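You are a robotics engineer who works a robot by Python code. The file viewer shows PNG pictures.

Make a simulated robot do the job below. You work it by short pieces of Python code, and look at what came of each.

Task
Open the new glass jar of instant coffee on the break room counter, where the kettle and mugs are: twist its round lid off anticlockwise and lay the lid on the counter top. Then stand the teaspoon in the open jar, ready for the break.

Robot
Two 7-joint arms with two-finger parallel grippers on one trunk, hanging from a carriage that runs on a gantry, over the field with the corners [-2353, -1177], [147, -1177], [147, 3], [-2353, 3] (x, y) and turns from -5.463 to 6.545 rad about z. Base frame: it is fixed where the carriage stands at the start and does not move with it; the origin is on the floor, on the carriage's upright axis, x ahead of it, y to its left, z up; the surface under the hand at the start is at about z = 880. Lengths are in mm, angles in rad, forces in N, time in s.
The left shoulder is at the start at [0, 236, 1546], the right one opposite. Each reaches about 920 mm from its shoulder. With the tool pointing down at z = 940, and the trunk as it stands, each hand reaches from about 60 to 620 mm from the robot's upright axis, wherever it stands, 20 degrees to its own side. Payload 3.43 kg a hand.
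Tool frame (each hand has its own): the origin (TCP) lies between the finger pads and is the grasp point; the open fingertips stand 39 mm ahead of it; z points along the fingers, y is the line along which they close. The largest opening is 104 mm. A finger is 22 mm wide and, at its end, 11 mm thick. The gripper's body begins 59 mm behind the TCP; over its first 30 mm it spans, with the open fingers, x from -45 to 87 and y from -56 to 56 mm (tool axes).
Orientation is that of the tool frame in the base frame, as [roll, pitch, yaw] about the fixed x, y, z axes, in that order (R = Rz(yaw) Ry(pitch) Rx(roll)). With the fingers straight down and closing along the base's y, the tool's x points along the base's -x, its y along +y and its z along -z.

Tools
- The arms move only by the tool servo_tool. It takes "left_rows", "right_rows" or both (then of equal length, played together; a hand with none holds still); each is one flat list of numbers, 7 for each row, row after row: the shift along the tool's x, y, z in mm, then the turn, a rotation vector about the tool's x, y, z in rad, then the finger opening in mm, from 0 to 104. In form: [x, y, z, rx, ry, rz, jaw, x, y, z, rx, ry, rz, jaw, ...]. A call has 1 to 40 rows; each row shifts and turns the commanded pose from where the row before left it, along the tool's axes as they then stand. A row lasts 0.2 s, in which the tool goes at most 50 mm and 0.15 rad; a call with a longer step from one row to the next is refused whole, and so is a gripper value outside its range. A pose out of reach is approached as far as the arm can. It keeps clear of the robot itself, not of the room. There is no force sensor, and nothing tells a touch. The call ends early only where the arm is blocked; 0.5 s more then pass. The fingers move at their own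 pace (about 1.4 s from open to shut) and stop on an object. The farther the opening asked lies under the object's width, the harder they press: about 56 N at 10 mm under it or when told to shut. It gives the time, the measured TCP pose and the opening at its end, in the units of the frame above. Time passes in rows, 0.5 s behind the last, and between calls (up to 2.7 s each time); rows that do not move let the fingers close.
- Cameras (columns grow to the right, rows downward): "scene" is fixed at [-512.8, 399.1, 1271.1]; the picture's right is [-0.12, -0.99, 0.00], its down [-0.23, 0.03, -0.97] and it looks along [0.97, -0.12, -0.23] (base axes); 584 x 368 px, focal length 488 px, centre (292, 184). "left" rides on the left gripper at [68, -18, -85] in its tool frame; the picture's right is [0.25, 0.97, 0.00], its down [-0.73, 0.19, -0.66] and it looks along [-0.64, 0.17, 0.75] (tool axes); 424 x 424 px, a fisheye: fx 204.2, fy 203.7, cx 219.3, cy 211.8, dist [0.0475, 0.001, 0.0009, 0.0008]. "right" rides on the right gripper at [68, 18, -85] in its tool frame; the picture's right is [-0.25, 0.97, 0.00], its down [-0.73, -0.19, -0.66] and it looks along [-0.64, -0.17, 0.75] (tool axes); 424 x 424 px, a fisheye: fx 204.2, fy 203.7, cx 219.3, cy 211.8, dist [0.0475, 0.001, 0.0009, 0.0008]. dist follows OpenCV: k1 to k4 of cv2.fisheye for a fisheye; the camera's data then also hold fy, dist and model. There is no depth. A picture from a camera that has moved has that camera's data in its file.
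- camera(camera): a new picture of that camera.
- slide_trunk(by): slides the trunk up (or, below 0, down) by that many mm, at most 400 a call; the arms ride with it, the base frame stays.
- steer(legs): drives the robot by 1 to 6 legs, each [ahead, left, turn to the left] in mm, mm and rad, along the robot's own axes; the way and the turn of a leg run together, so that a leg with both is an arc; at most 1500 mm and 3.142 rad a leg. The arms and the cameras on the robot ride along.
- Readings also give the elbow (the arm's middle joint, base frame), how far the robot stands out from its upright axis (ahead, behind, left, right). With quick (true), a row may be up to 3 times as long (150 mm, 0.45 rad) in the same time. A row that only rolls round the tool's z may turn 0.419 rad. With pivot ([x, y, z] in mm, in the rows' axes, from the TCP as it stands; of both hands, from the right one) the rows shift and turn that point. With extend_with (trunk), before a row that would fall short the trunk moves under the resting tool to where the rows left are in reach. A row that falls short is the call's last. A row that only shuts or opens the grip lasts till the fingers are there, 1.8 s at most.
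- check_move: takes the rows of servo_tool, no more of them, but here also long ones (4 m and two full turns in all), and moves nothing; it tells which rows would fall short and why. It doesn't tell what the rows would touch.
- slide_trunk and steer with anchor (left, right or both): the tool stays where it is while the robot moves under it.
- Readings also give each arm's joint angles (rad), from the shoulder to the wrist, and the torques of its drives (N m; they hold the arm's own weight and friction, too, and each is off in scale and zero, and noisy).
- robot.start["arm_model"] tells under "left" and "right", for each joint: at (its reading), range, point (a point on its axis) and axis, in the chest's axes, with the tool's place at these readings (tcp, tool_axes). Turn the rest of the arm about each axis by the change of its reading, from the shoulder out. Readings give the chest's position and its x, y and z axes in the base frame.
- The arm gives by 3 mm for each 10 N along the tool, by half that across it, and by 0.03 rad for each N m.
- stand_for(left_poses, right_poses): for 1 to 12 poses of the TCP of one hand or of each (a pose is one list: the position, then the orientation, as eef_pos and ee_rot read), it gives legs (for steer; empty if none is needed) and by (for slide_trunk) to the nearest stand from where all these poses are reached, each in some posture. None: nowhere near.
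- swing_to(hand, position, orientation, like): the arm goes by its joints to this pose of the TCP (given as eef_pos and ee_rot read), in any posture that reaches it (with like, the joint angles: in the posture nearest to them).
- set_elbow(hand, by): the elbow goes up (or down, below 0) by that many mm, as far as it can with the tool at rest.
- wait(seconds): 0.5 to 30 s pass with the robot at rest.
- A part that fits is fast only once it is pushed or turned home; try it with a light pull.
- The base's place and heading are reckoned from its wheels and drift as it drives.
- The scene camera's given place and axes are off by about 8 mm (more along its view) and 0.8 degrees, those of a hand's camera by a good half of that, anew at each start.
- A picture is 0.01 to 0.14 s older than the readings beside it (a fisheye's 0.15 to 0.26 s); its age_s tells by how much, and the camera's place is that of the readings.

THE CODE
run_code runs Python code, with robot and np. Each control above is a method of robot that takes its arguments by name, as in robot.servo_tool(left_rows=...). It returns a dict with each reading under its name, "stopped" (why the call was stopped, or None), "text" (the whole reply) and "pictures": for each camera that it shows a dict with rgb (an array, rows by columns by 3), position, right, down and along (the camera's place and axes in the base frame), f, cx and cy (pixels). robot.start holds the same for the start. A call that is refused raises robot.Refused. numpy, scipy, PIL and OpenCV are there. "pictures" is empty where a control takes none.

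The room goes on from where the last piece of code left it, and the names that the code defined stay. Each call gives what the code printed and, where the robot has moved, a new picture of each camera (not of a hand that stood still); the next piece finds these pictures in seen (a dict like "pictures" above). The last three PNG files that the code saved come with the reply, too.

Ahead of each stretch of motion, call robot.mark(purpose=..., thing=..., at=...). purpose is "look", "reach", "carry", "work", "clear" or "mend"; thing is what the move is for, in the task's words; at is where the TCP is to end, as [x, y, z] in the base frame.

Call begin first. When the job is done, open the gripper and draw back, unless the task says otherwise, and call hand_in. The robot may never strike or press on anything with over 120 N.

Request:
begin()

```text
The code runs in /workdir/runs/start0.
clock: 0.0
left_eef_pos: [355.3, 371.9, 1233.4]
left_ee_rot: [-3.141, -0.001, 3.141]
left_gripper_width: 104.1
left_joint angles: [0.363, -0.719, 1.4, 1.33, 1.997, 2.697, 1.632]
left_joint torques: [-0.81, 8.75, 14.21, 9.6, 0.14, 0.0, 0.06]
left_elbow: [22.8, 247.2, 1320.9]
right_eef_pos: [509.3, 23.5, 1234.0]
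right_ee_rot: [-3.141, 0.002, 3.141]
right_gripper_width: 103.8
right_joint angles: [-0.471, 0.668, -0.077, 1.466, 1.857, 2.848, 2.33]
right_joint torques: [3.28, 31.46, 17.0, 9.05, -0.22, 0.33, 0.32]
right_elbow: [196.1, -133.7, 1304.3]
trunk travel left (down, up): [-559.0, 81.0]
robot x, y, heading: [0.7, -2.6, -0.002]
stands out: [573.0, 187.0, 437.0, 331.0]
chest position: [0.2, 0.6, 1547.3]
chest axes: [[1.0, 0.0, 0.0], [0.0, 1.0, 0.0], [0.0, 0.0, 1.0]]
at 0 s; pictures: scene, right, left
```

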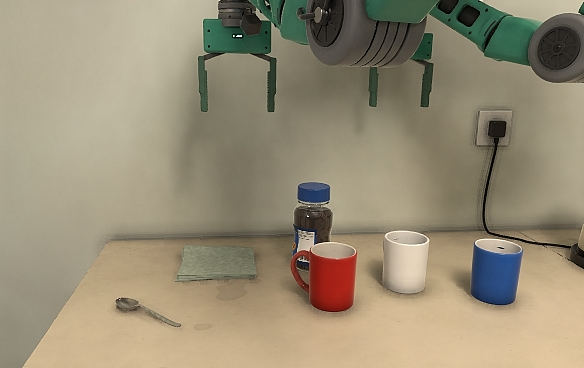

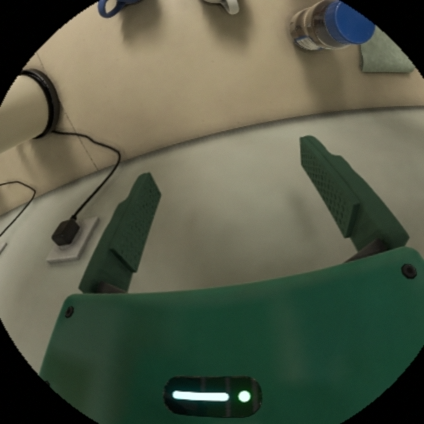

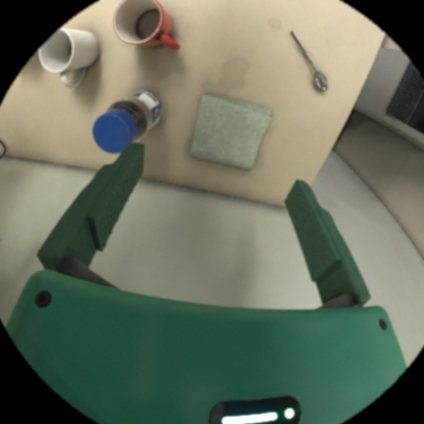

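```python
import numpy as np, cv2, json
from PIL import Image
s=robot.start
for k,v in s.items():
    if k not in('pictures','text'): print(k,v)
for c,p in s['pictures'].items():
    print(c,{k:v for k,v in p.items() if k!='rgb'})
P0=s['pictures']
def up(im,name,box=None,k=3):
    a=Image.fromarray(np.asarray(im).astype(np.uint8))
    if box: a=a.crop(box)
    a=a.resize((int(a.width*k),int(a.height*k)),Image.BICUBIC); a.save(name)
up(P0['scene']['rgb'],'a.png',k=3)
up(P0['left']['rgb'],'b.png',(0,0,424,230),k=4)
up(P0['right']['rgb'],'c.png',(0,0,424,230),k=4)
```

```text
stopped None
clock 0.0
left_eef_pos [355.3, 371.9, 1233.4]
left_ee_rot [-3.141, -0.001, 3.141]
left_gripper_width 104.1
left_joint angles [0.363, -0.719, 1.4, 1.33, 1.997, 2.697, 1.632]
left_joint torques [-0.81, 8.75, 14.21, 9.6, 0.14, 0.0, 0.06]
left_elbow [22.8, 247.2, 1320.9]
right_eef_pos [509.3, 23.5, 1234.0]
right_ee_rot [-3.141, 0.002, 3.141]
right_gripper_width 103.8
right_joint angles [-0.471, 0.668, -0.077, 1.466, 1.857, 2.848, 2.33]
right_joint torques [3.28, 31.46, 17.0, 9.05, -0.22, 0.33, 0.32]
right_elbow [196.1, -133.7, 1304.3]
trunk travel left (down, up) [-559.0, 81.0]
robot x, y, heading [0.7, -2.6, -0.002]
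stands out [573.0, 187.0, 437.0, 331.0]
chest position [0.2, 0.6, 1547.3]
chest axes [[1.0, 0.0, 0.0], [0.0, 1.0, 0.0], [0.0, 0.0, 1.0]]
arm_model {'left': {'at': [0.36373, -0.71838, 1.39888, 1.33064, 1.99648, 2.69618, 1.63206], 'range': [[-1.8675, 1.8675], [-1.15192, 2.16421], [-0.45379, 1.65806], [0.03491, 2.56563], [-2.86234, 2.86234], [-2.86234, 2.86234], [-3.00197, 3.00197]], 'point': [[0.0, 235.9, 102.8], [0.0, 235.9, 0.0], [-99.5, 198.0, -121.7], [22.9, 244.6, -223.8], [139.7, 289.1, -206.4], [356.2, 371.5, -97.2], [356.2, 371.5, -167.2]], 'axis': [[0.0, 0.0, 1.0], [0.3558, -0.9346, 0.0], [0.3558, -0.9346, 0.0], [0.3558, -0.9346, 0.0], [-0.8454, -0.3218, -0.4263], [-0.8643, 0.0536, 0.5002], [0.0, 0.0005, 1.0]], 'slides': [False, False, False, False, False, False, False], 'tcp': [356.2, 371.4, -311.7], 'tool_axes': [[-1.0, 0.0003, 0.0], [0.0003, 1.0, -0.0005], [0.0, -0.0005, -1.0]]}, 'right': {'at': [-0.47211, 0.66811, -0.07679, 1.46625, 1.85703, 2.84908, 2.32932], 'range': [[-1.8675, 1.8675], [-1.15192, 2.16421], [-0.45379, 1.65806], [0.03491, 2.56563], [-2.86234, 2.86234], [-2.86234, 2.86234], [-3.00197, 3.00197]], 'point': [[0.0, -235.9, 102.8], [0.0, -235.9, 0.0], [89.2, -190.4, -126.9], [197.2, -135.2, -240.2], [307.7, -78.8, -217.0], [509.3, 24.1, -97.2], [509.3, 24.1, -167.2]], 'axis': [[0.0, 0.0, -1.0], [0.4548, -0.8906, 0.0], [0.4548, -0.8906, 0.0], [0.4548, -0.8906, 0.0], [0.7871, 0.4019, 0.4678], [0.6286, 0.5955, -0.5002], [0.0, -0.0001, -1.0]], 'slides': [False, False, False, False, False, False, False], 'tcp': [509.3, 24.1, -311.7], 'tool_axes': [[-1.0, 0.0001, 0.0], [0.0001, 1.0, -0.0001], [0.0, -0.0001, -1.0]]}}
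scene {'position': array([-512.8,  399.1, 1271.1]), 'right': array([-0.1236, -0.9923,  0.    ]), 'down': array([-0.225 ,  0.028 , -0.9739]), 'along': array([ 0.9665, -0.1203, -0.2268]), 'f': 488.2, 'cx': 292.0, 'cy': 184.0, 'age_s': 0.094}
right {'position': array([ 441.9,   40.9, 1319.1]), 'right': array([ 2.543e-01,  9.672e-01, -4.000e-04]), 'down': array([ 0.729 , -0.1913,  0.6572]), 'along': array([ 0.6355, -0.1674, -0.7537]), 'f': 204.2, 'cx': 219.3, 'cy': 211.8, 'fy': 203.7, 'dist': array([0.0475, 0.001 , 0.0009, 0.0008]), 'model': 'fisheye', 'age_s': 0.183}
left {'position': array([ 288.8,  353. , 1319.3]), 'right': array([-2.536e-01,  9.673e-01,  1.000e-04]), 'down': array([0.7293, 0.1912, 0.6569]), 'along': array([ 0.6354,  0.1666, -0.754 ]), 'f': 204.2, 'cx': 219.3, 'cy': 211.8, 'fy': 203.7, 'dist': array([0.0475, 0.001 , 0.0009, 0.0008]), 'model': 'fisheye', 'age_s': 0.208}
at 0 s; pictures: a.png, b.png, c.png
```

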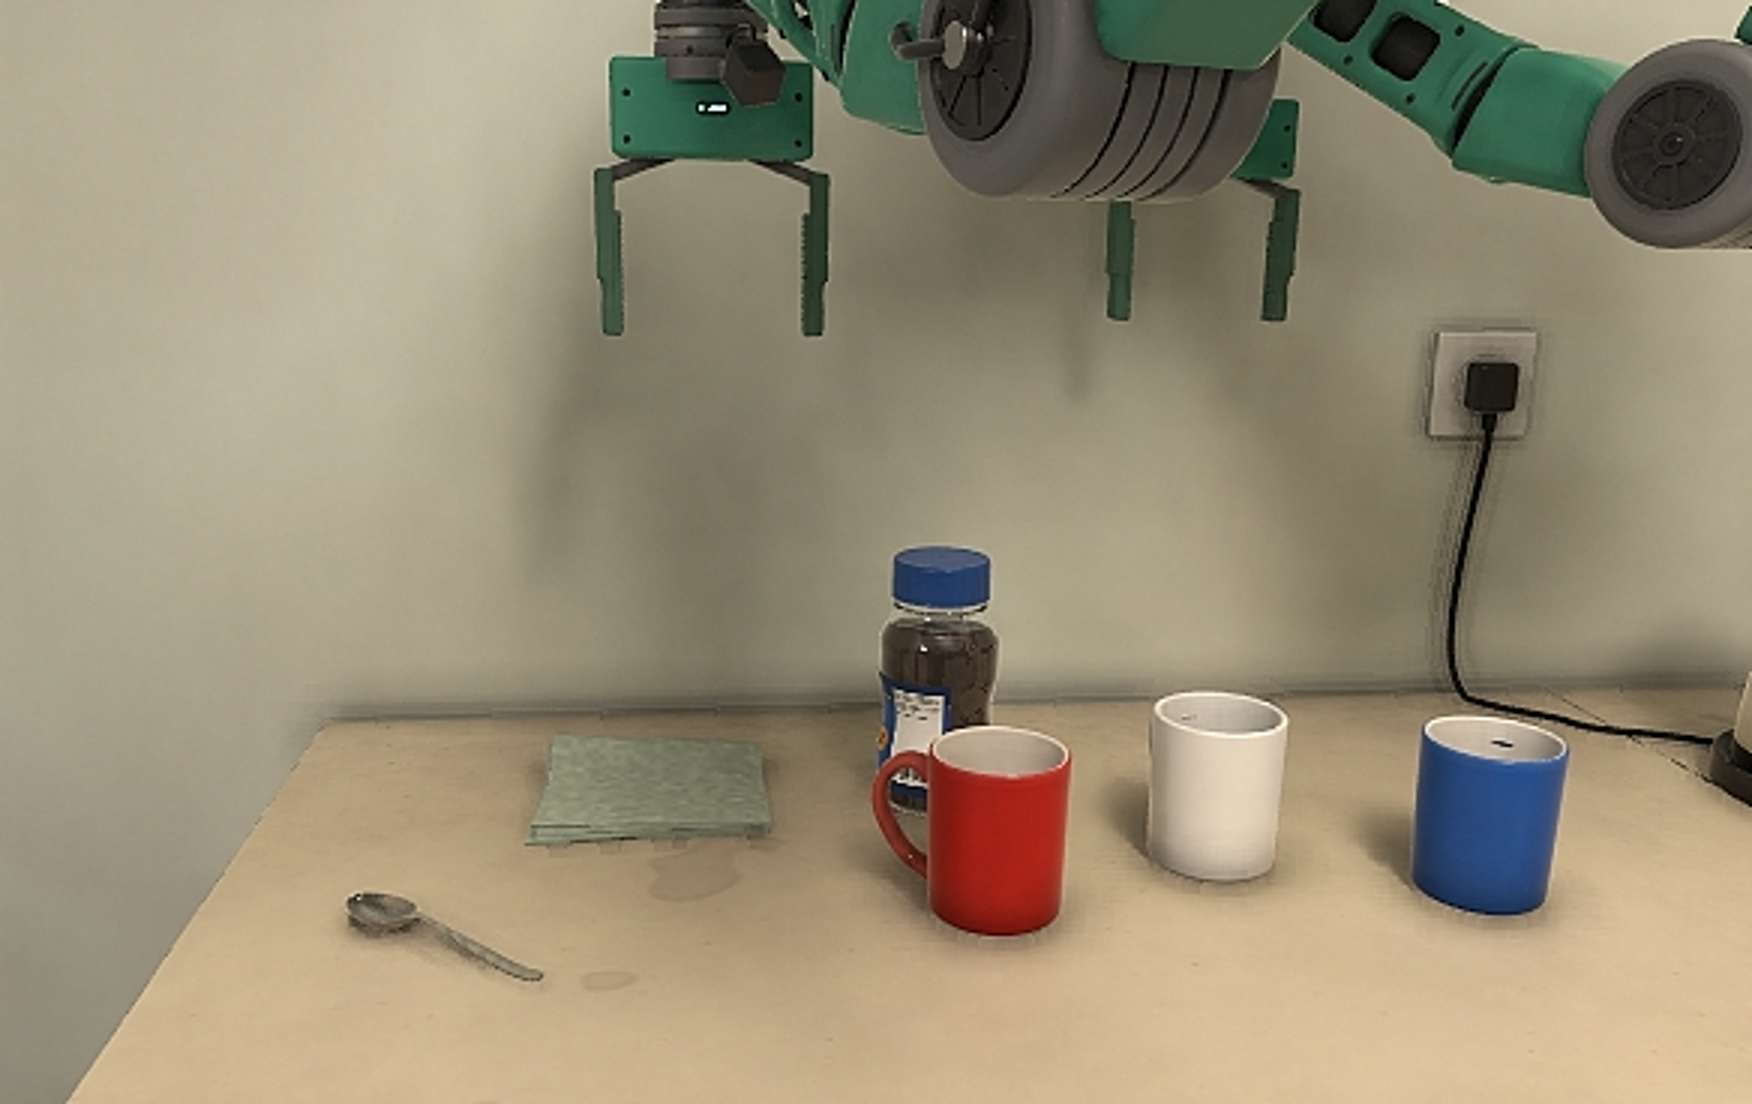

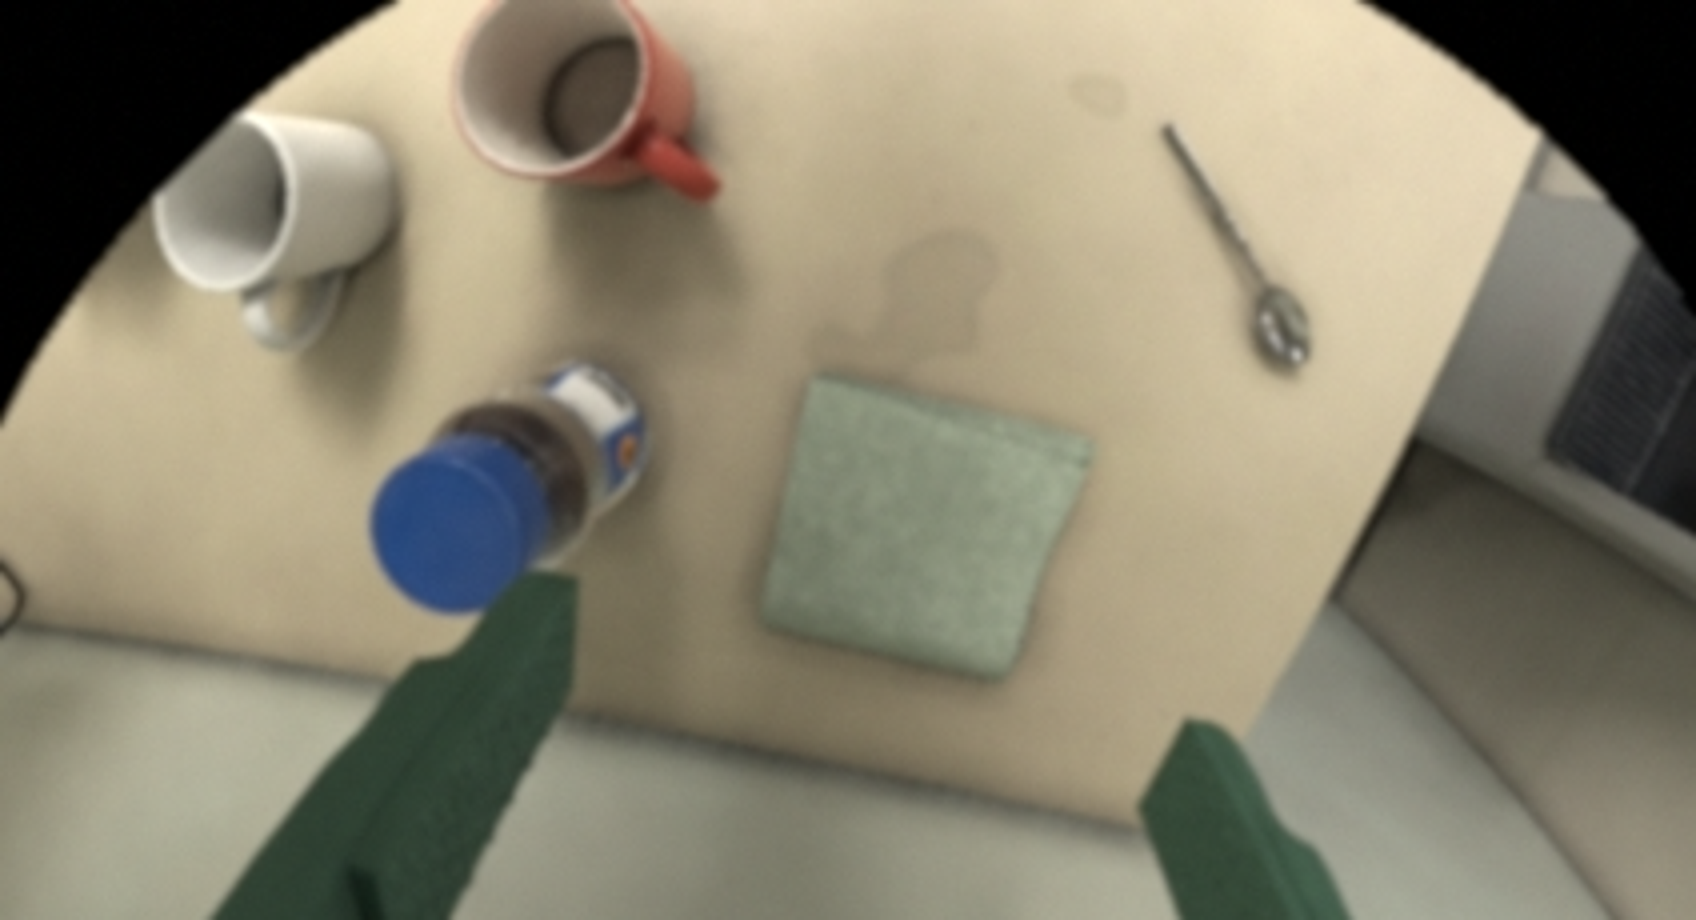

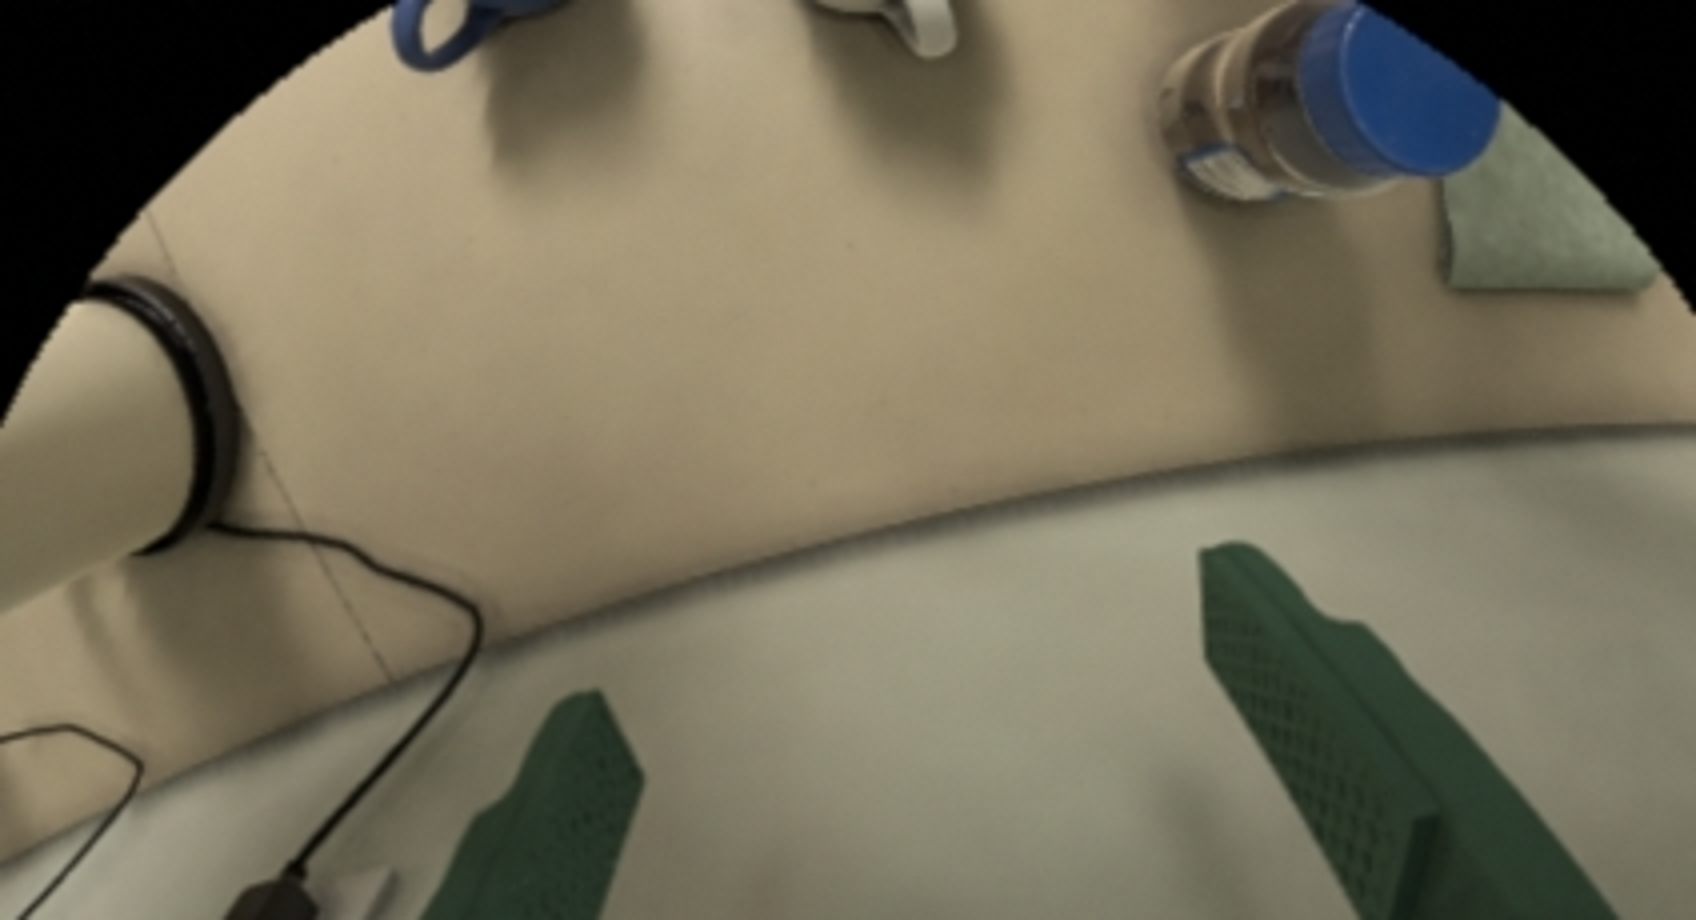

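```python
from scipy.spatial.transform import Rotation as Rot
def ray(p,u,v):
    x=(u-p['cx'])/p['f']; y=(v-p['cy'])/p.get('fy',p['f'])
    if p.get('model')=='fisheye':
        td=np.hypot(x,y); k=p['dist']; t=td
        for i in range(20):
            t2=t*t; f=t*(1+k[0]*t2+k[1]*t2**2+k[2]*t2**3+k[3]*t2**4)-td
            t-=f/(1+3*k[0]*t2+5*k[1]*t2**2+7*k[2]*t2**3+9*k[3]*t2**4)
        s=np.sin(t)/max(td,1e-9); d=np.array([x*s,y*s,np.cos(t)])
    else: d=np.array([x,y,1.])
    d=d[0]*np.array(p['right'])+d[1]*np.array(p['down'])+d[2]*np.array(p['along'])
    return np.array(p['position'],float),d/np.linalg.norm(d)
def proj(p,X):
    X=np.atleast_2d(X)-np.array(p['position'])
    x=X@np.array(p['right']);y=X@np.array(p['down']);z=X@np.array(p['along'])
    if p.get('model')=='fisheye':
        r=np.hypot(x,y);t=np.arctan2(r,z);k=p['dist'];t2=t*t
        td=t*(1+k[0]*t2+k[1]*t2**2+k[2]*t2**3+k[3]*t2**4)
        return np.c_[p['cx']+p['f']*td*x/r,p['cy']+p['fy']*td*y/r]
    return np.c_[p['cx']+p['f']*x/z,p['cy']+p['f']*y/z]
def onz(p,u,v,z):
    o,d=ray(p,u,v); return o+d*(z-o[2])/d[2]
def tri(*obs):
    A=np.zeros((3,3));b=np.zeros(3);L=[]
    for p,u,v in obs:
        o,d=ray(p,u,v);M=np.eye(3)-np.outer(d,d);A+=M;b+=M@o;L.append((M,o))
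    X=np.linalg.solve(A,b)
    return X.round(1),[round(float(np.linalg.norm(M@(X-o))),1) for M,o in L]
S,L,R_=P0['scene'],P0['left'],P0['right']
def q(x,k): return (x+.5)/k-.5
print('lid top',tri((S,q(941,3),q(559,3)),(L,q(445,4),q(533,4)),(R_,q(1422,4),q(85,4))))
print('lid top',tri((L,q(445,4),q(533,4)),(R_,q(1422,4),q(85,4))))
print('spoon tip handle',tri((S,q(541,3),q(976,3)),(L,q(1167,4),q(127,4))))
print('spoon bowl',tri((S,q(381,3),q(909,3)),(L,q(1282,4),q(328,4))))
print('cloth',tri((S,q(770,3),q(830,3)),(L,q(815,4),q(375,4))))
print('cloth',tri((S,q(528,3),q(840,3)),(L,q(1095,4),q(440,4))))
print('cloth',tri((S,q(553,3),q(737,3)),(L,q(1005,4),q(678,4)),(R_,q(1650,4),q(288,4))))
print('cloth',tri((S,q(760,3),q(742,3)),(L,q(765,4),q(622,4)),(R_,q(1453,4),q(288,4))))
print('corner',tri((S,q(328,3),q(722,3)),(L,q(1190,4),q(835,4))))
print('stain',tri((S,q(608,3),q(980,3)),(L,q(1100,4),q(95,4))))
print('red top',tri((S,q(1000,3),q(751,3)),(L,q(552,4),q(80,4))))
print('white top',tri((S,q(1220,3),q(713,3)),(L,q(225,4),q(200,4))))
print('cable',tri((S,q(1462,3),q(697,3)),(R_,q(480,4),q(615,4))))
print('plug',tri((S,q(1490,3),q(425,3)),(R_,q(297,4),q(870,4))))
for n,(u,v) in dict(red=(995,915),white=(1210,860),blue=(1480,892),kettle=(1712,770),wall1=(600,712),wall2=(1400,692),edge=(70,1100)).items(): print(n,onz(S,q(u,3),q(v,3),880))
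print(proj(S,[[355.3,371.9+57,1233.4-39],[355.3,371.9-57,1194.4],[509.3,23.5+57,1195],[509.3,23.5-57,1195]])*3+1)
```

```text
lid top (array([ 410.1,  229.8, 1048.1]), [11.9, 7.3, 6.0])
lid top (array([ 409.7,  222.2, 1048.7]), [0.1, 0.1])
spoon tip handle (array([185.5, 475.8, 886.9]), [10.3, 10.3])
spoon bowl (array([256.6, 568.6, 892.4]), [11.2, 11.2])
cloth (array([357.4, 348.8, 887.9]), [10.7, 10.7])
cloth (array([350.3, 497.9, 888.8]), [12.1, 12.1])
cloth (array([498.1, 493.7, 897.1]), [15.4, 8.9, 7.0])
cloth (array([500.5, 347.6, 889.9]), [12.1, 6.7, 6.0])
corner (array([587.2, 674.8, 887.2]), [10.2, 10.2])
stain (array([182.7, 441.4, 884.6]), [10.7, 10.7])
red top (array([245.7, 227.5, 980.3]), [8.3, 8.3])
white top (array([295.3,  83.2, 981.2]), [8.1, 8.1])
cable (array([ 564.6, -229.9,  886.3]), [10.3, 10.3])
plug (array([ 567.1, -227.6, 1111.4]), [6.0, 6.0])
red [240.87239003 237.37227548 880.        ]
white [296.03579418  90.49287688 880.        ]
blue [234.01938921 -52.66347407 880.        ]
kettle [ 396.3994014  -319.53955912  880.        ]
wall1 [622.70386004 481.9161821  880.        ]
wall2 [ 591.06043518 -179.14920697  880.        ]
edge [116.7470203  688.46368475 880.        ]
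[[ 641.95127399  347.27958651]
 [ 836.86622656  345.14038361]
 [1143.42795319  321.71260599]
 [1296.69215957  320.2907963 ]]
at 0 s; pictures: none, as the robot has not moved
```

```python
def RM(e): return Rot.from_euler('xyz',e).as_matrix()
def pose(r,h): return np.array(r[h+'_eef_pos'],float),RM(r[h+'_ee_rot'])
def draw(p,pts,name,box=None,k=4,lines=(),col=(255,0,0)):
    a=np.asarray(p['rgb']).astype(np.uint8)
    if box is None: box=(0,0,a.shape[1],a.shape[0])
    a=a[box[1]:box[3],box[0]:box[2]]
    a=cv2.resize(a,None,fx=k,fy=k,interpolation=cv2.INTER_CUBIC).copy()
    def px(X): return (proj(p,X)-np.array(box[:2])+.5)*k-.5
    if len(pts):
        for u,v in px(np.array(pts)): cv2.circle(a,(int(round(u)),int(round(v))),2,col,-1)
    for l in lines:
        cv2.polylines(a,[np.round(px(np.array(l))*8).astype(np.int32)],False,(0,255,255),1,cv2.LINE_AA,3)
    if name: Image.fromarray(a).save(name)
    return a
tips=np.array([[x,y*sg,39] for x in(-11,11) for y in (52,63) for sg in(1,-1)],float)
for h,n in(('left','a.png'),('right','b.png')):
    t,Rm=pose(s,h); draw(P0[h],tips@Rm.T+t,n,(20,110,424,320),4)
tl,Rl=pose(s,'left');tr,Rr=pose(s,'right')
draw(S,np.r_[tips@Rl.T+tl,tips@Rr.T+tr],'c.png',(180,0,460,130),6)
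```

```text
at 0 s; pictures: a.png, b.png, c.png
```

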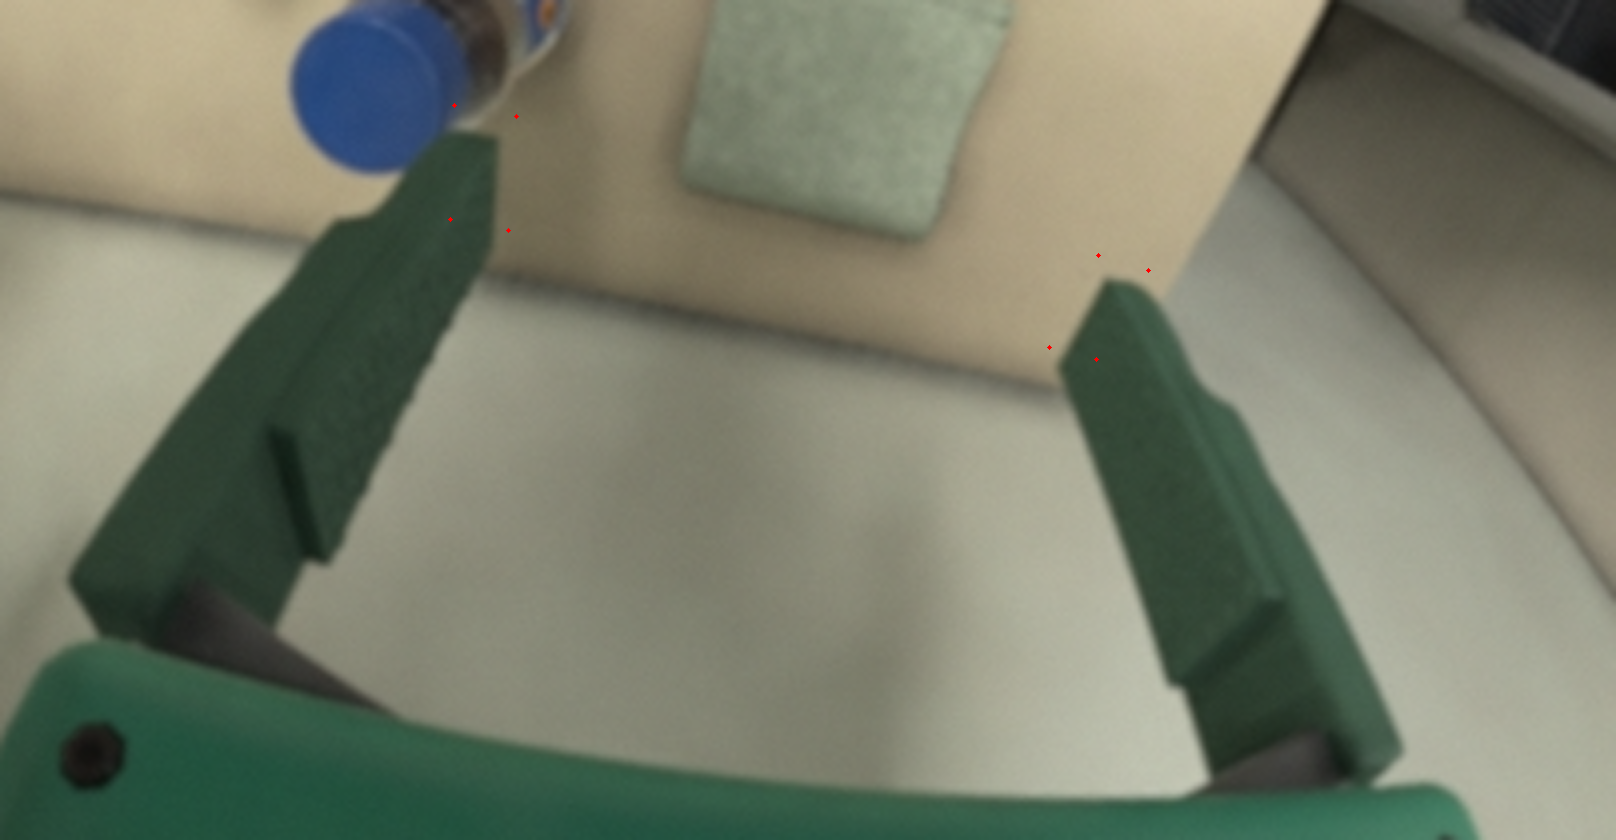

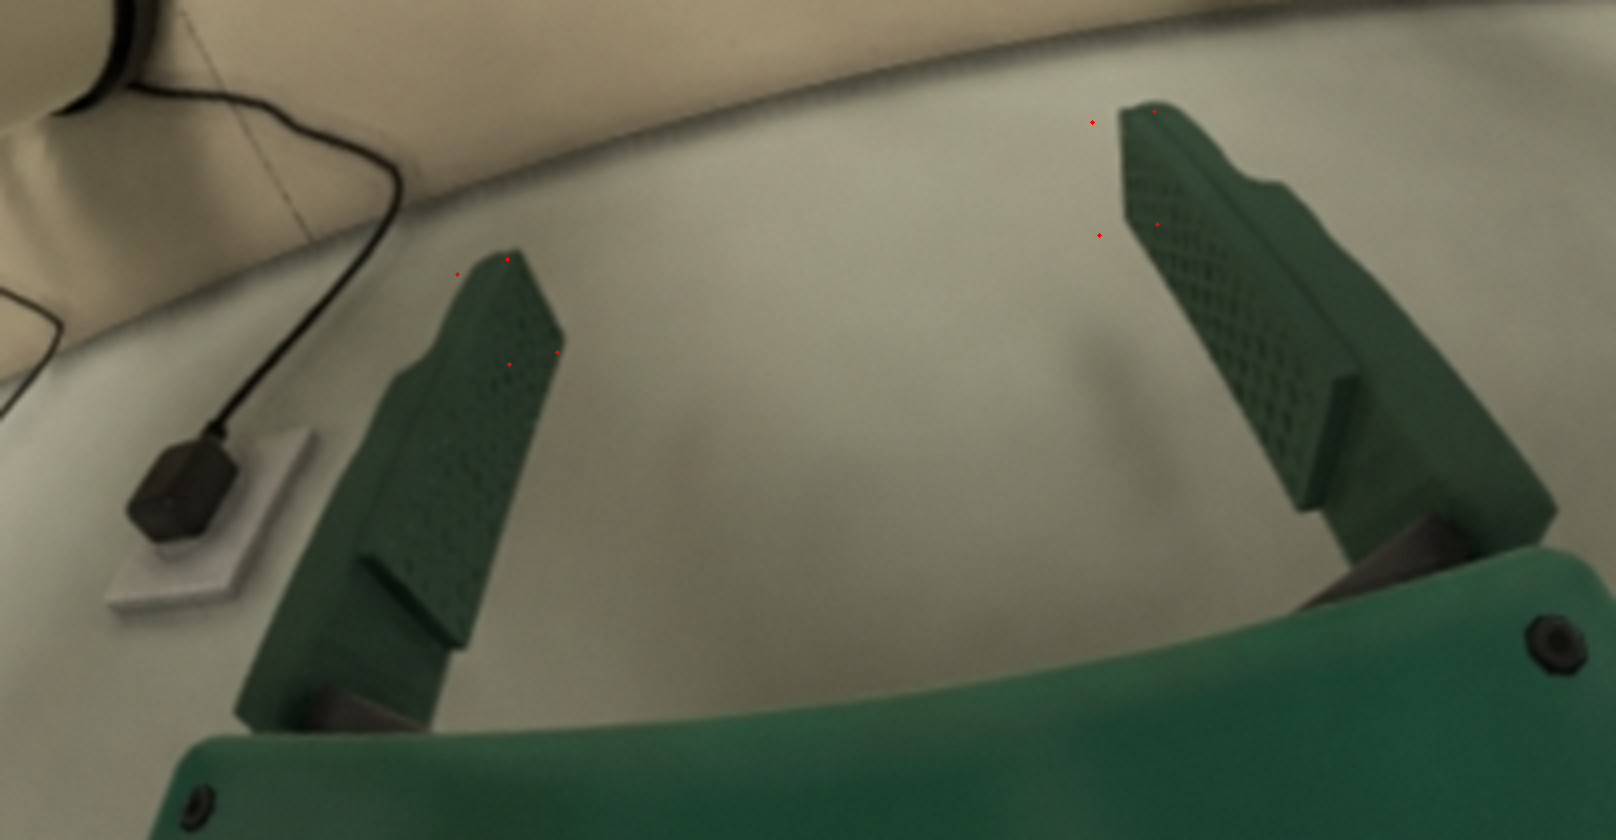

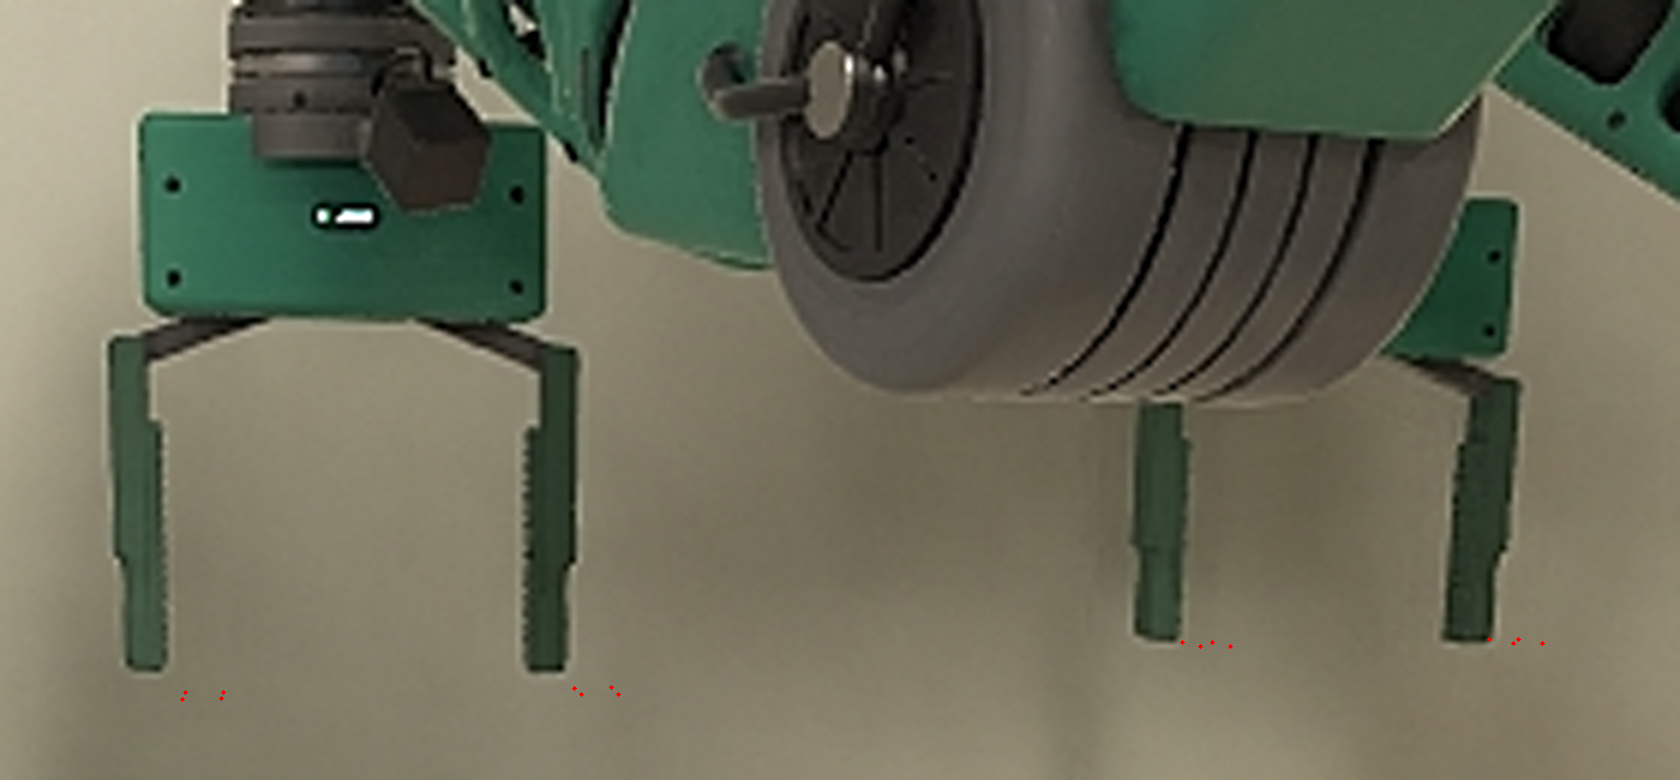

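```python
def grid(p,box,k,name,step=10,gamma=1.0):
    a=np.asarray(p['rgb']).astype(np.float32)[box[1]:box[3],box[0]:box[2]]
    a=(255*(a/255)**gamma).astype(np.uint8)
    a=cv2.resize(a,None,fx=k,fy=k,interpolation=cv2.INTER_CUBIC).copy()
    for u in range((box[0]//step+1)*step,box[2],step):
        x=int((u-box[0]+.5)*k); cv2.line(a,(x,0),(x,8),(255,255,0),1); cv2.putText(a,str(u),(x-12,20),0,.4,(255,255,0),1)
    for v in range((box[1]//step+1)*step,box[3],step):
        y=int((v-box[1]+.5)*k); cv2.line(a,(0,y),(8,y),(255,255,0),1); cv2.putText(a,str(v),(10,y+4),0,.4,(255,255,0),1)
    if name: Image.fromarray(a).save(name)
    return a
grid(S,(270,170,380,320),8,'a.png',gamma=.7)
grid(S,(100,230,270,340),9,'b.png')
grid(L,(180,10,350,180),7,'c.png')
```

```text
at 0 s; pictures: a.png, b.png, c.png
```

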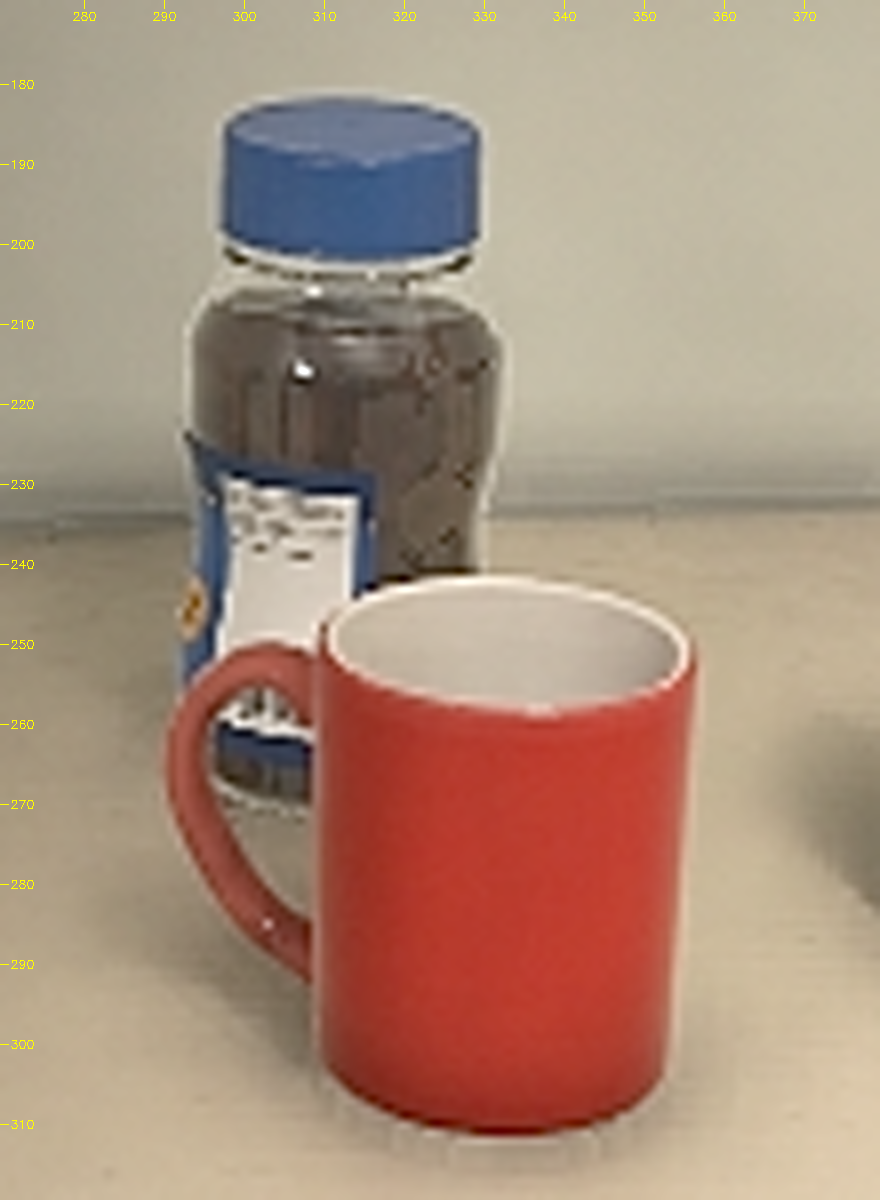

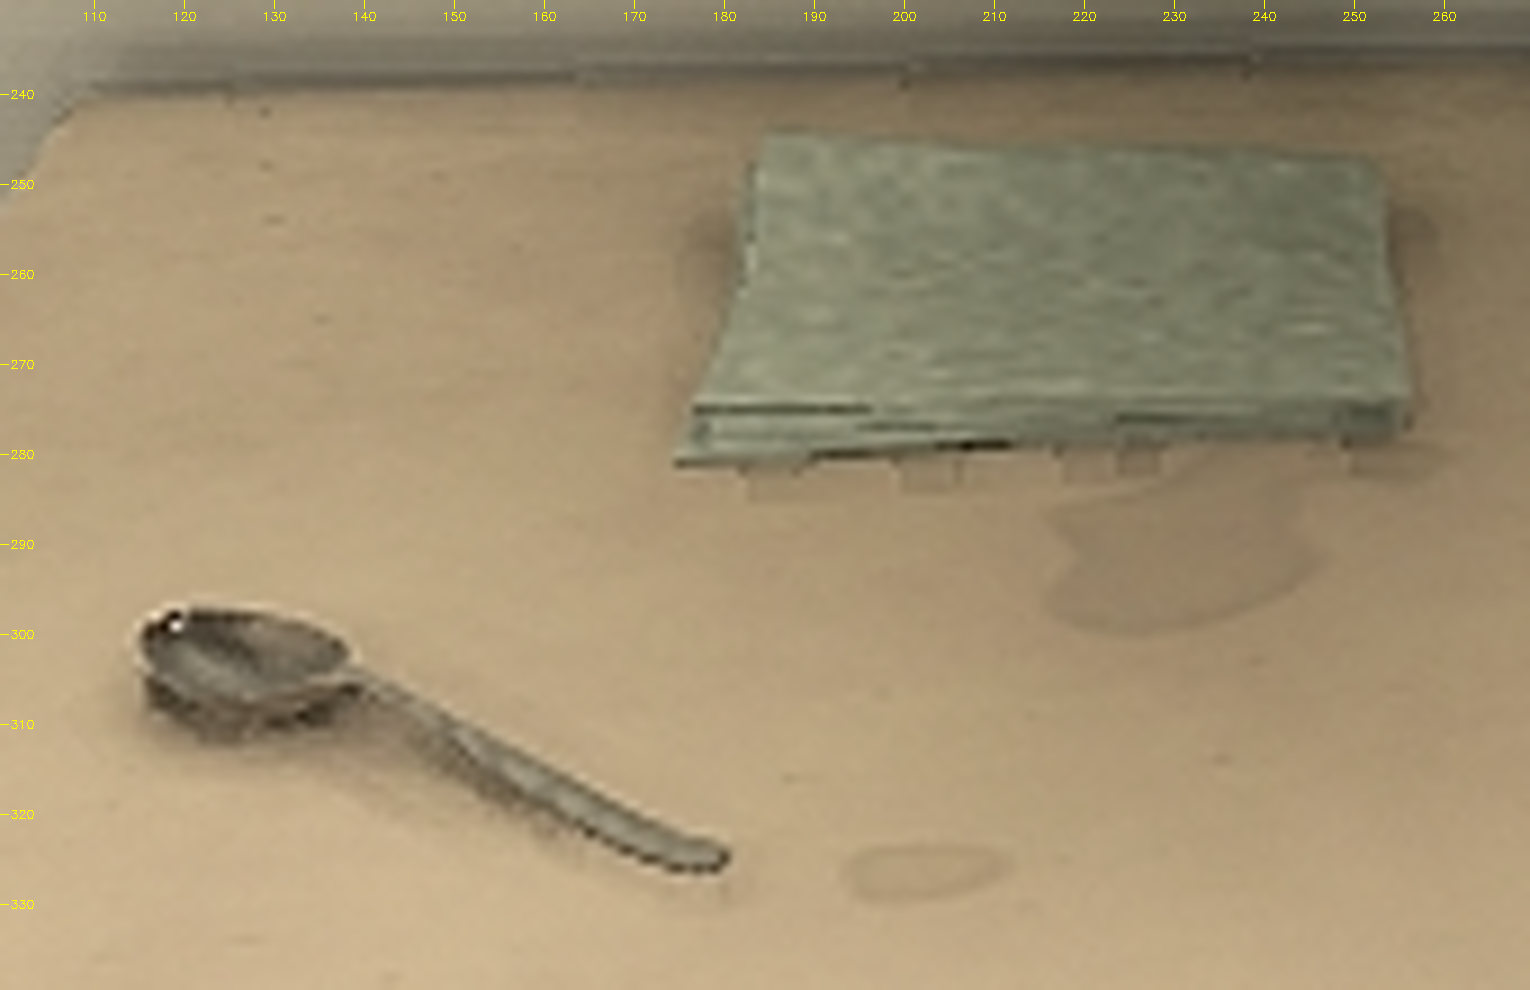

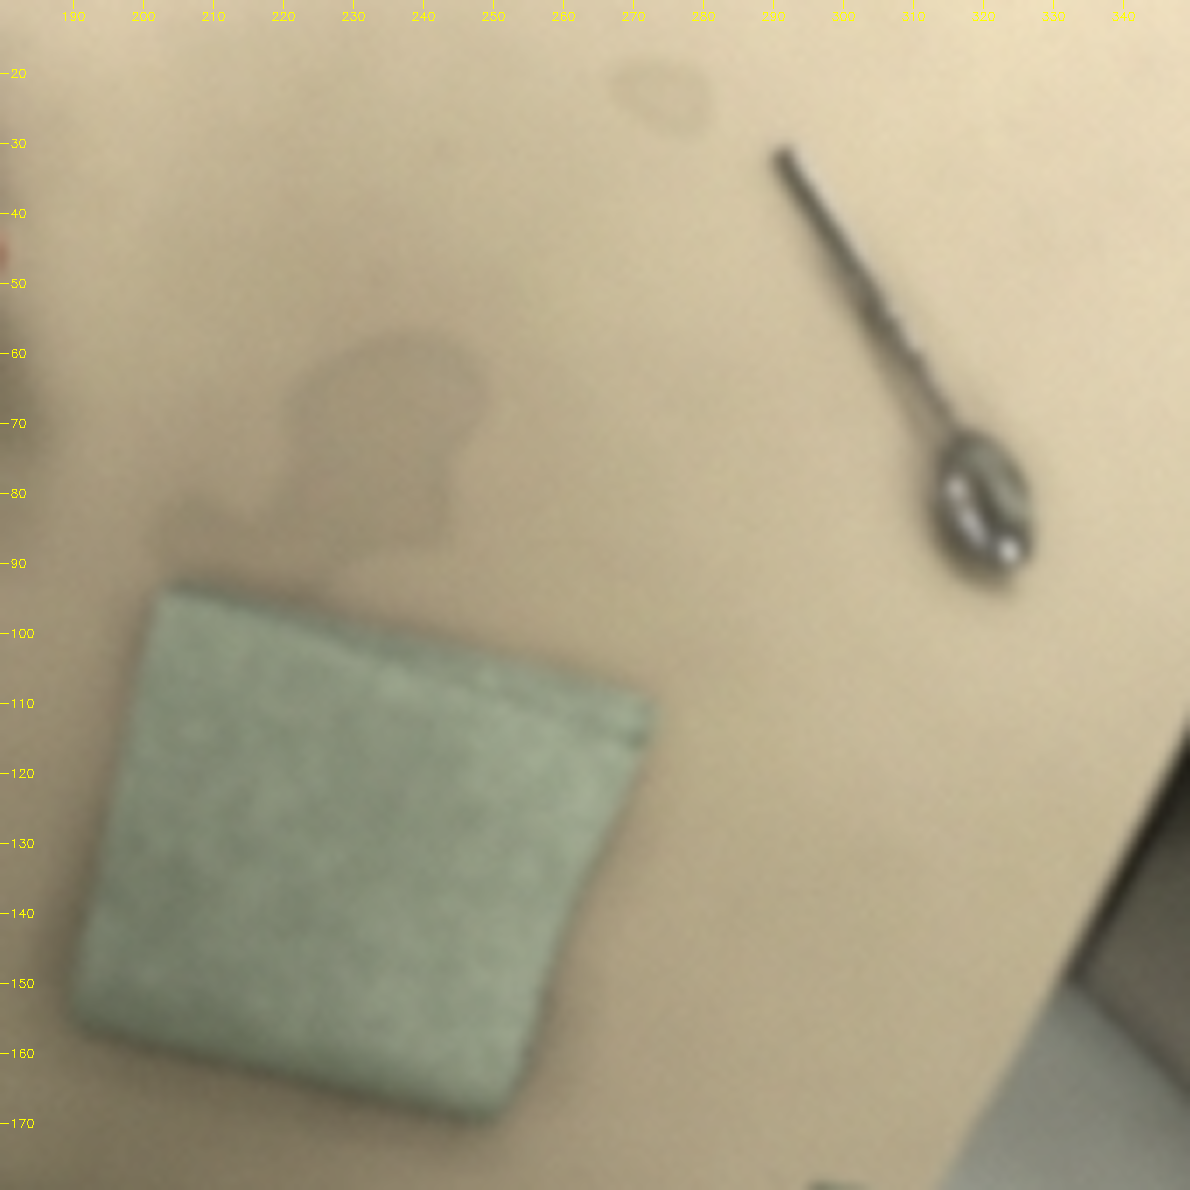

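```python
from scipy.optimize import least_squares
CAL={'scene':np.zeros(6),'left':np.zeros(6),'right':np.zeros(6)}
def cor(p,c,e=None):
    e=CAL[c] if e is None else e
    A=np.c_[p['right'],p['down'],p['along']]
    U,_,Vt=np.linalg.svd(A);A=U@Vt
    B=A@Rot.from_rotvec(e[3:]).as_matrix()
    d=dict(p); d['position']=np.array(p['position'])+A@e[:3]; d['right'],d['down'],d['along']=B.T
    return d
def z(x,y,k,box=(0,0)): return (box[0]+(x+.5)/k-.5, box[1]+(y+.5)/k-.5)
# world obs: name -> list of (cam,pic,(u,v),sigma)
W={}
def ob(n,c,p,uv,sg=.7): W.setdefault(n,[]).append((c,p,np.array(uv,float),sg))
ob('lid','scene',S,z(353,130,8,(270,170)),.5);ob('lid','left',L,z(445,533,4),.7);ob('lid','right',R_,z(1422,85,4),1.2)
ob('htip','scene',S,z(724,862,9,(100,230)),.8);ob('htip','left',L,z(783,150,7,(180,10)),.8)
ob('bowl','scene',S,z(243,652,9,(100,230)),.8);ob('bowl','left',L,z(983,505,7,(180,10)),.8)
ob('stain','scene',S,z(925,872,9,(100,230)),.5);ob('stain','left',L,z(661,98,7,(180,10)),.5)
ob('c1','scene',S,z(1410,395,9,(100,230)),1);ob('c1','left',L,z(160,592,7,(180,10)),1)
ob('c2','scene',S,z(675,462,9,(100,230)),.7);ob('c2','left',L,z(658,700,7,(180,10)),1)
ob('c3','scene',S,z(762,132,9,(100,230)),1);ob('c3','left',L,z(505,1115,7,(180,10)),1.2);ob('c3','right',R_,z(1650,288,4),1.5)
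ob('c4','scene',S,z(1380,160,9,(100,230)),1);ob('c4','left',L,z(72,1020,7,(180,10)),1.2);ob('c4','right',R_,z(1453,288,4),1.2)
ob('red','scene',S,z(510,645,8,(270,170)),.5);ob('red','left',L,z(552,80,4),1.5)
ob('white','scene',S,z(1220,713,3),.5);ob('white','left',L,z(225,200,4),1.5)
ob('cable','scene',S,z(1462,697,3),1.2);ob('cable','right',R_,z(480,615,4),1.5)
ob('plug','scene',S,z(1490,425,3),1);ob('plug','right',R_,z(297,870,4),1)
ob('sock1','scene',S,z(1428,436,3),.8);ob('sock1','right',R_,z(312,430,4,(20,110)),.8)
ob('sock2','scene',S,z(1436,333,3),.8);ob('sock2','right',R_,z(232,592,4,(20,110)),.8)
ob('sock3','scene',S,z(1538,331,3),.8);ob('sock3','right',R_,z(107,602,4,(20,110)),.8)
# tool obs: (cam,pic,(t,R),func(g),uv,sigma); g=[hw,hy,ztip,zrear,screw x,screw y,screw z]
T=[]
b=(20,110)
for c,p,tr_,pts in(('left',L,(tl,Rl),[(497,140),(494,245),(1108,279),(1060,368),(290,430),(330,562),(1265,600),(1170,684),(92,757)]),('right',R_,(tr,Rr),[(519,251),(565,340),(1120,110),(1126,217),(376,556),(466,647),(1337,376),(1298,508),(1556,645)])):
    for i,(sx,sy,zi) in enumerate([(1,-1,2),(-1,-1,2),(1,1,2),(-1,1,2),(1,-1,3),(-1,-1,3),(1,1,3),(-1,1,3)]):
        T.append((c,p,tr_,(lambda g,sx=sx,sy=sy,zi=zi:np.array([sx*g[0],sy*g[1],g[zi]])),z(*pts[i],4,b),.7))
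T.append(('left',L,(tl,Rl),lambda g:np.array([g[4],-g[5],g[6]]),z(92,757,4,b),.5))
T.append(('right',R_,(tr,Rr),lambda g:np.array([g[4],g[5],g[6]]),z(1556,645,4,b),.5))
T.append(('right',R_,(tr,Rr),lambda g:np.array([g[4],-g[5],g[6]]),z(197,806,4,b),.5))
T.append(('left',L,(tl,Rl),lambda g:np.array([g[4],g[5],g[6]]),(382.7,324.7),1.))
b=(180,0)
for tr_,sy,uv in(((tl,Rl),1,(146,670)),((tl,Rl),-1,(546,670)),((tr,Rr),1,(1157,638)),((tr,Rr),-1,(1467,640))):
    T.append(('scene',S,tr_,(lambda g,sy=sy:np.array([0,sy*(g[1]+5.5),g[2]])),z(*uv,6,b),.5))
for tr_,sy,uv in(((tl,Rl),1,(173,278)),((tl,Rl),-1,(517,287)),((tr,Rr),-1,(1489,330))):
    T.append(('scene',S,tr_,(lambda g,sy=sy:np.array([g[4],sy*g[5],g[6]])),z(*uv,6,b),.4))
g0=np.array([11,52,39,-28,25,48,-70.]);gs=np.array([.7,.7,.7,10,10,10,10])
EX=[]
def BA(verbose=True):
    global G,WP
    names=list(W)
    X0=[tri(*[(cor(p,c),*uv) for c,p,uv,sg in W[n]])[0] for n in names]
    def unpack(x): return dict(zip(('scene','left','right'),x[:18].reshape(3,6))),x[18:25],dict(zip(names,x[25:].reshape(-1,3)))
    def res(x,lab=None):
        C,g,X=unpack(x);r=[];cache={}
        def cp(p,c):
            if id(p) not in cache: cache[id(p)]=cor(p,c,C[c])
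            return cache[id(p)]
        for n in names:
            for c,p,uv,sg in W[n]:
                e=proj(cp(p,c),X[n])[0]-uv; r+=list(e/sg)
                if lab is not None: lab.append((n,c,e.round(1)))
        for c,p,(t,Rm),f,uv,sg in T:
            e=proj(cp(p,c),t+Rm@f(g))[0]-uv; r+=list(e/sg)
            if lab is not None: lab.append((f(g).round(0),c,e.round(1)))
        r+=list(C['scene']/np.array([6,6,12,.012,.012,.012]))
        for c in('left','right'): r+=list(C[c]/np.array([3,3,5,.007,.007,.007]))
        r+=list((g-g0)/gs)
        for f in EX: r+=list(np.atleast_1d(f(C,g,X)))
        return np.array(r)
    x0=np.r_[CAL['scene'],CAL['left'],CAL['right'],g0,np.ravel(X0)]
    sol=least_squares(res,x0,loss='soft_l1',x_scale='jac')
    C,G,WP=unpack(sol.x); CAL.update(C)
    sd=np.sqrt(np.diag(np.linalg.inv(sol.jac.T@sol.jac)))
    for c in C: print(c,C[c][:3].round(1),np.degrees(C[c][3:]).round(2))
    print('g',G.round(1),'cost',sol.cost)
    for i,n in enumerate(names): print(n,WP[n].round(1),sd[25+3*i:28+3*i].round(1))
    if verbose:
        lab=[];res(sol.x,lab)
        for l in lab:
            if np.abs(l[2]).max()>1.2: print(l)
BA()
```

```text
scene [ 9.5  3.4 -1.7] [-0.14  0.57 -1.03]
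left [ 0.2 -4.1  2.8] [-0.04 -0.01  0.11]
right [-3.8  1.8  0.6] [-0.2   0.05 -0.01]
g [ 10.4  53.3  38.9 -30.5  23.7  47.3 -69.2] cost 20.22361080125481
lid [ 409.   221.9 1043.9] [1.8 0.9 1.5]
htip [183.6 465.9 879.5] [2.3 1.2 2.6]
bowl [256.2 558.4 886. ] [2.4 1.6 2.7]
stain [181.9 431.3 876.6] [2.  1.  2.3]
c1 [357.7 337.4 884.8] [2.7 1.6 3.1]
c2 [349.2 489.9 879. ] [3.1 1.7 2.9]
c3 [495.3 484.3 896.5] [4.4 2.3 3.6]
c4 [500.7 338.2 884.7] [3.  2.  3.1]
red [242.8 215.2 972.4] [2.6 1.6 2. ]
white [293.1  68.6 973.6] [3. 2. 2.]
cable [ 566.5 -248.6  882.9] [4.8 4.2 4.2]
plug [ 572.4 -247.9 1108.5] [3.  3.7 2.8]
sock1 [ 591.  -208.6 1098.4] [2.8 3.1 2.6]
sock2 [ 592.8 -206.4 1181. ] [2.8 3.3 2.1]
sock3 [ 590.9 -290.7 1180.8] [3.2 4.1 2.5]
('lid', 'right', array([ 0. , -1.3]))
('red', 'left', array([-1.6, -0.3]))
(array([ 10., -53., -31.]), 'left', array([1.3, 0.4]))
at 0 s; pictures: none, as the robot has not moved
```

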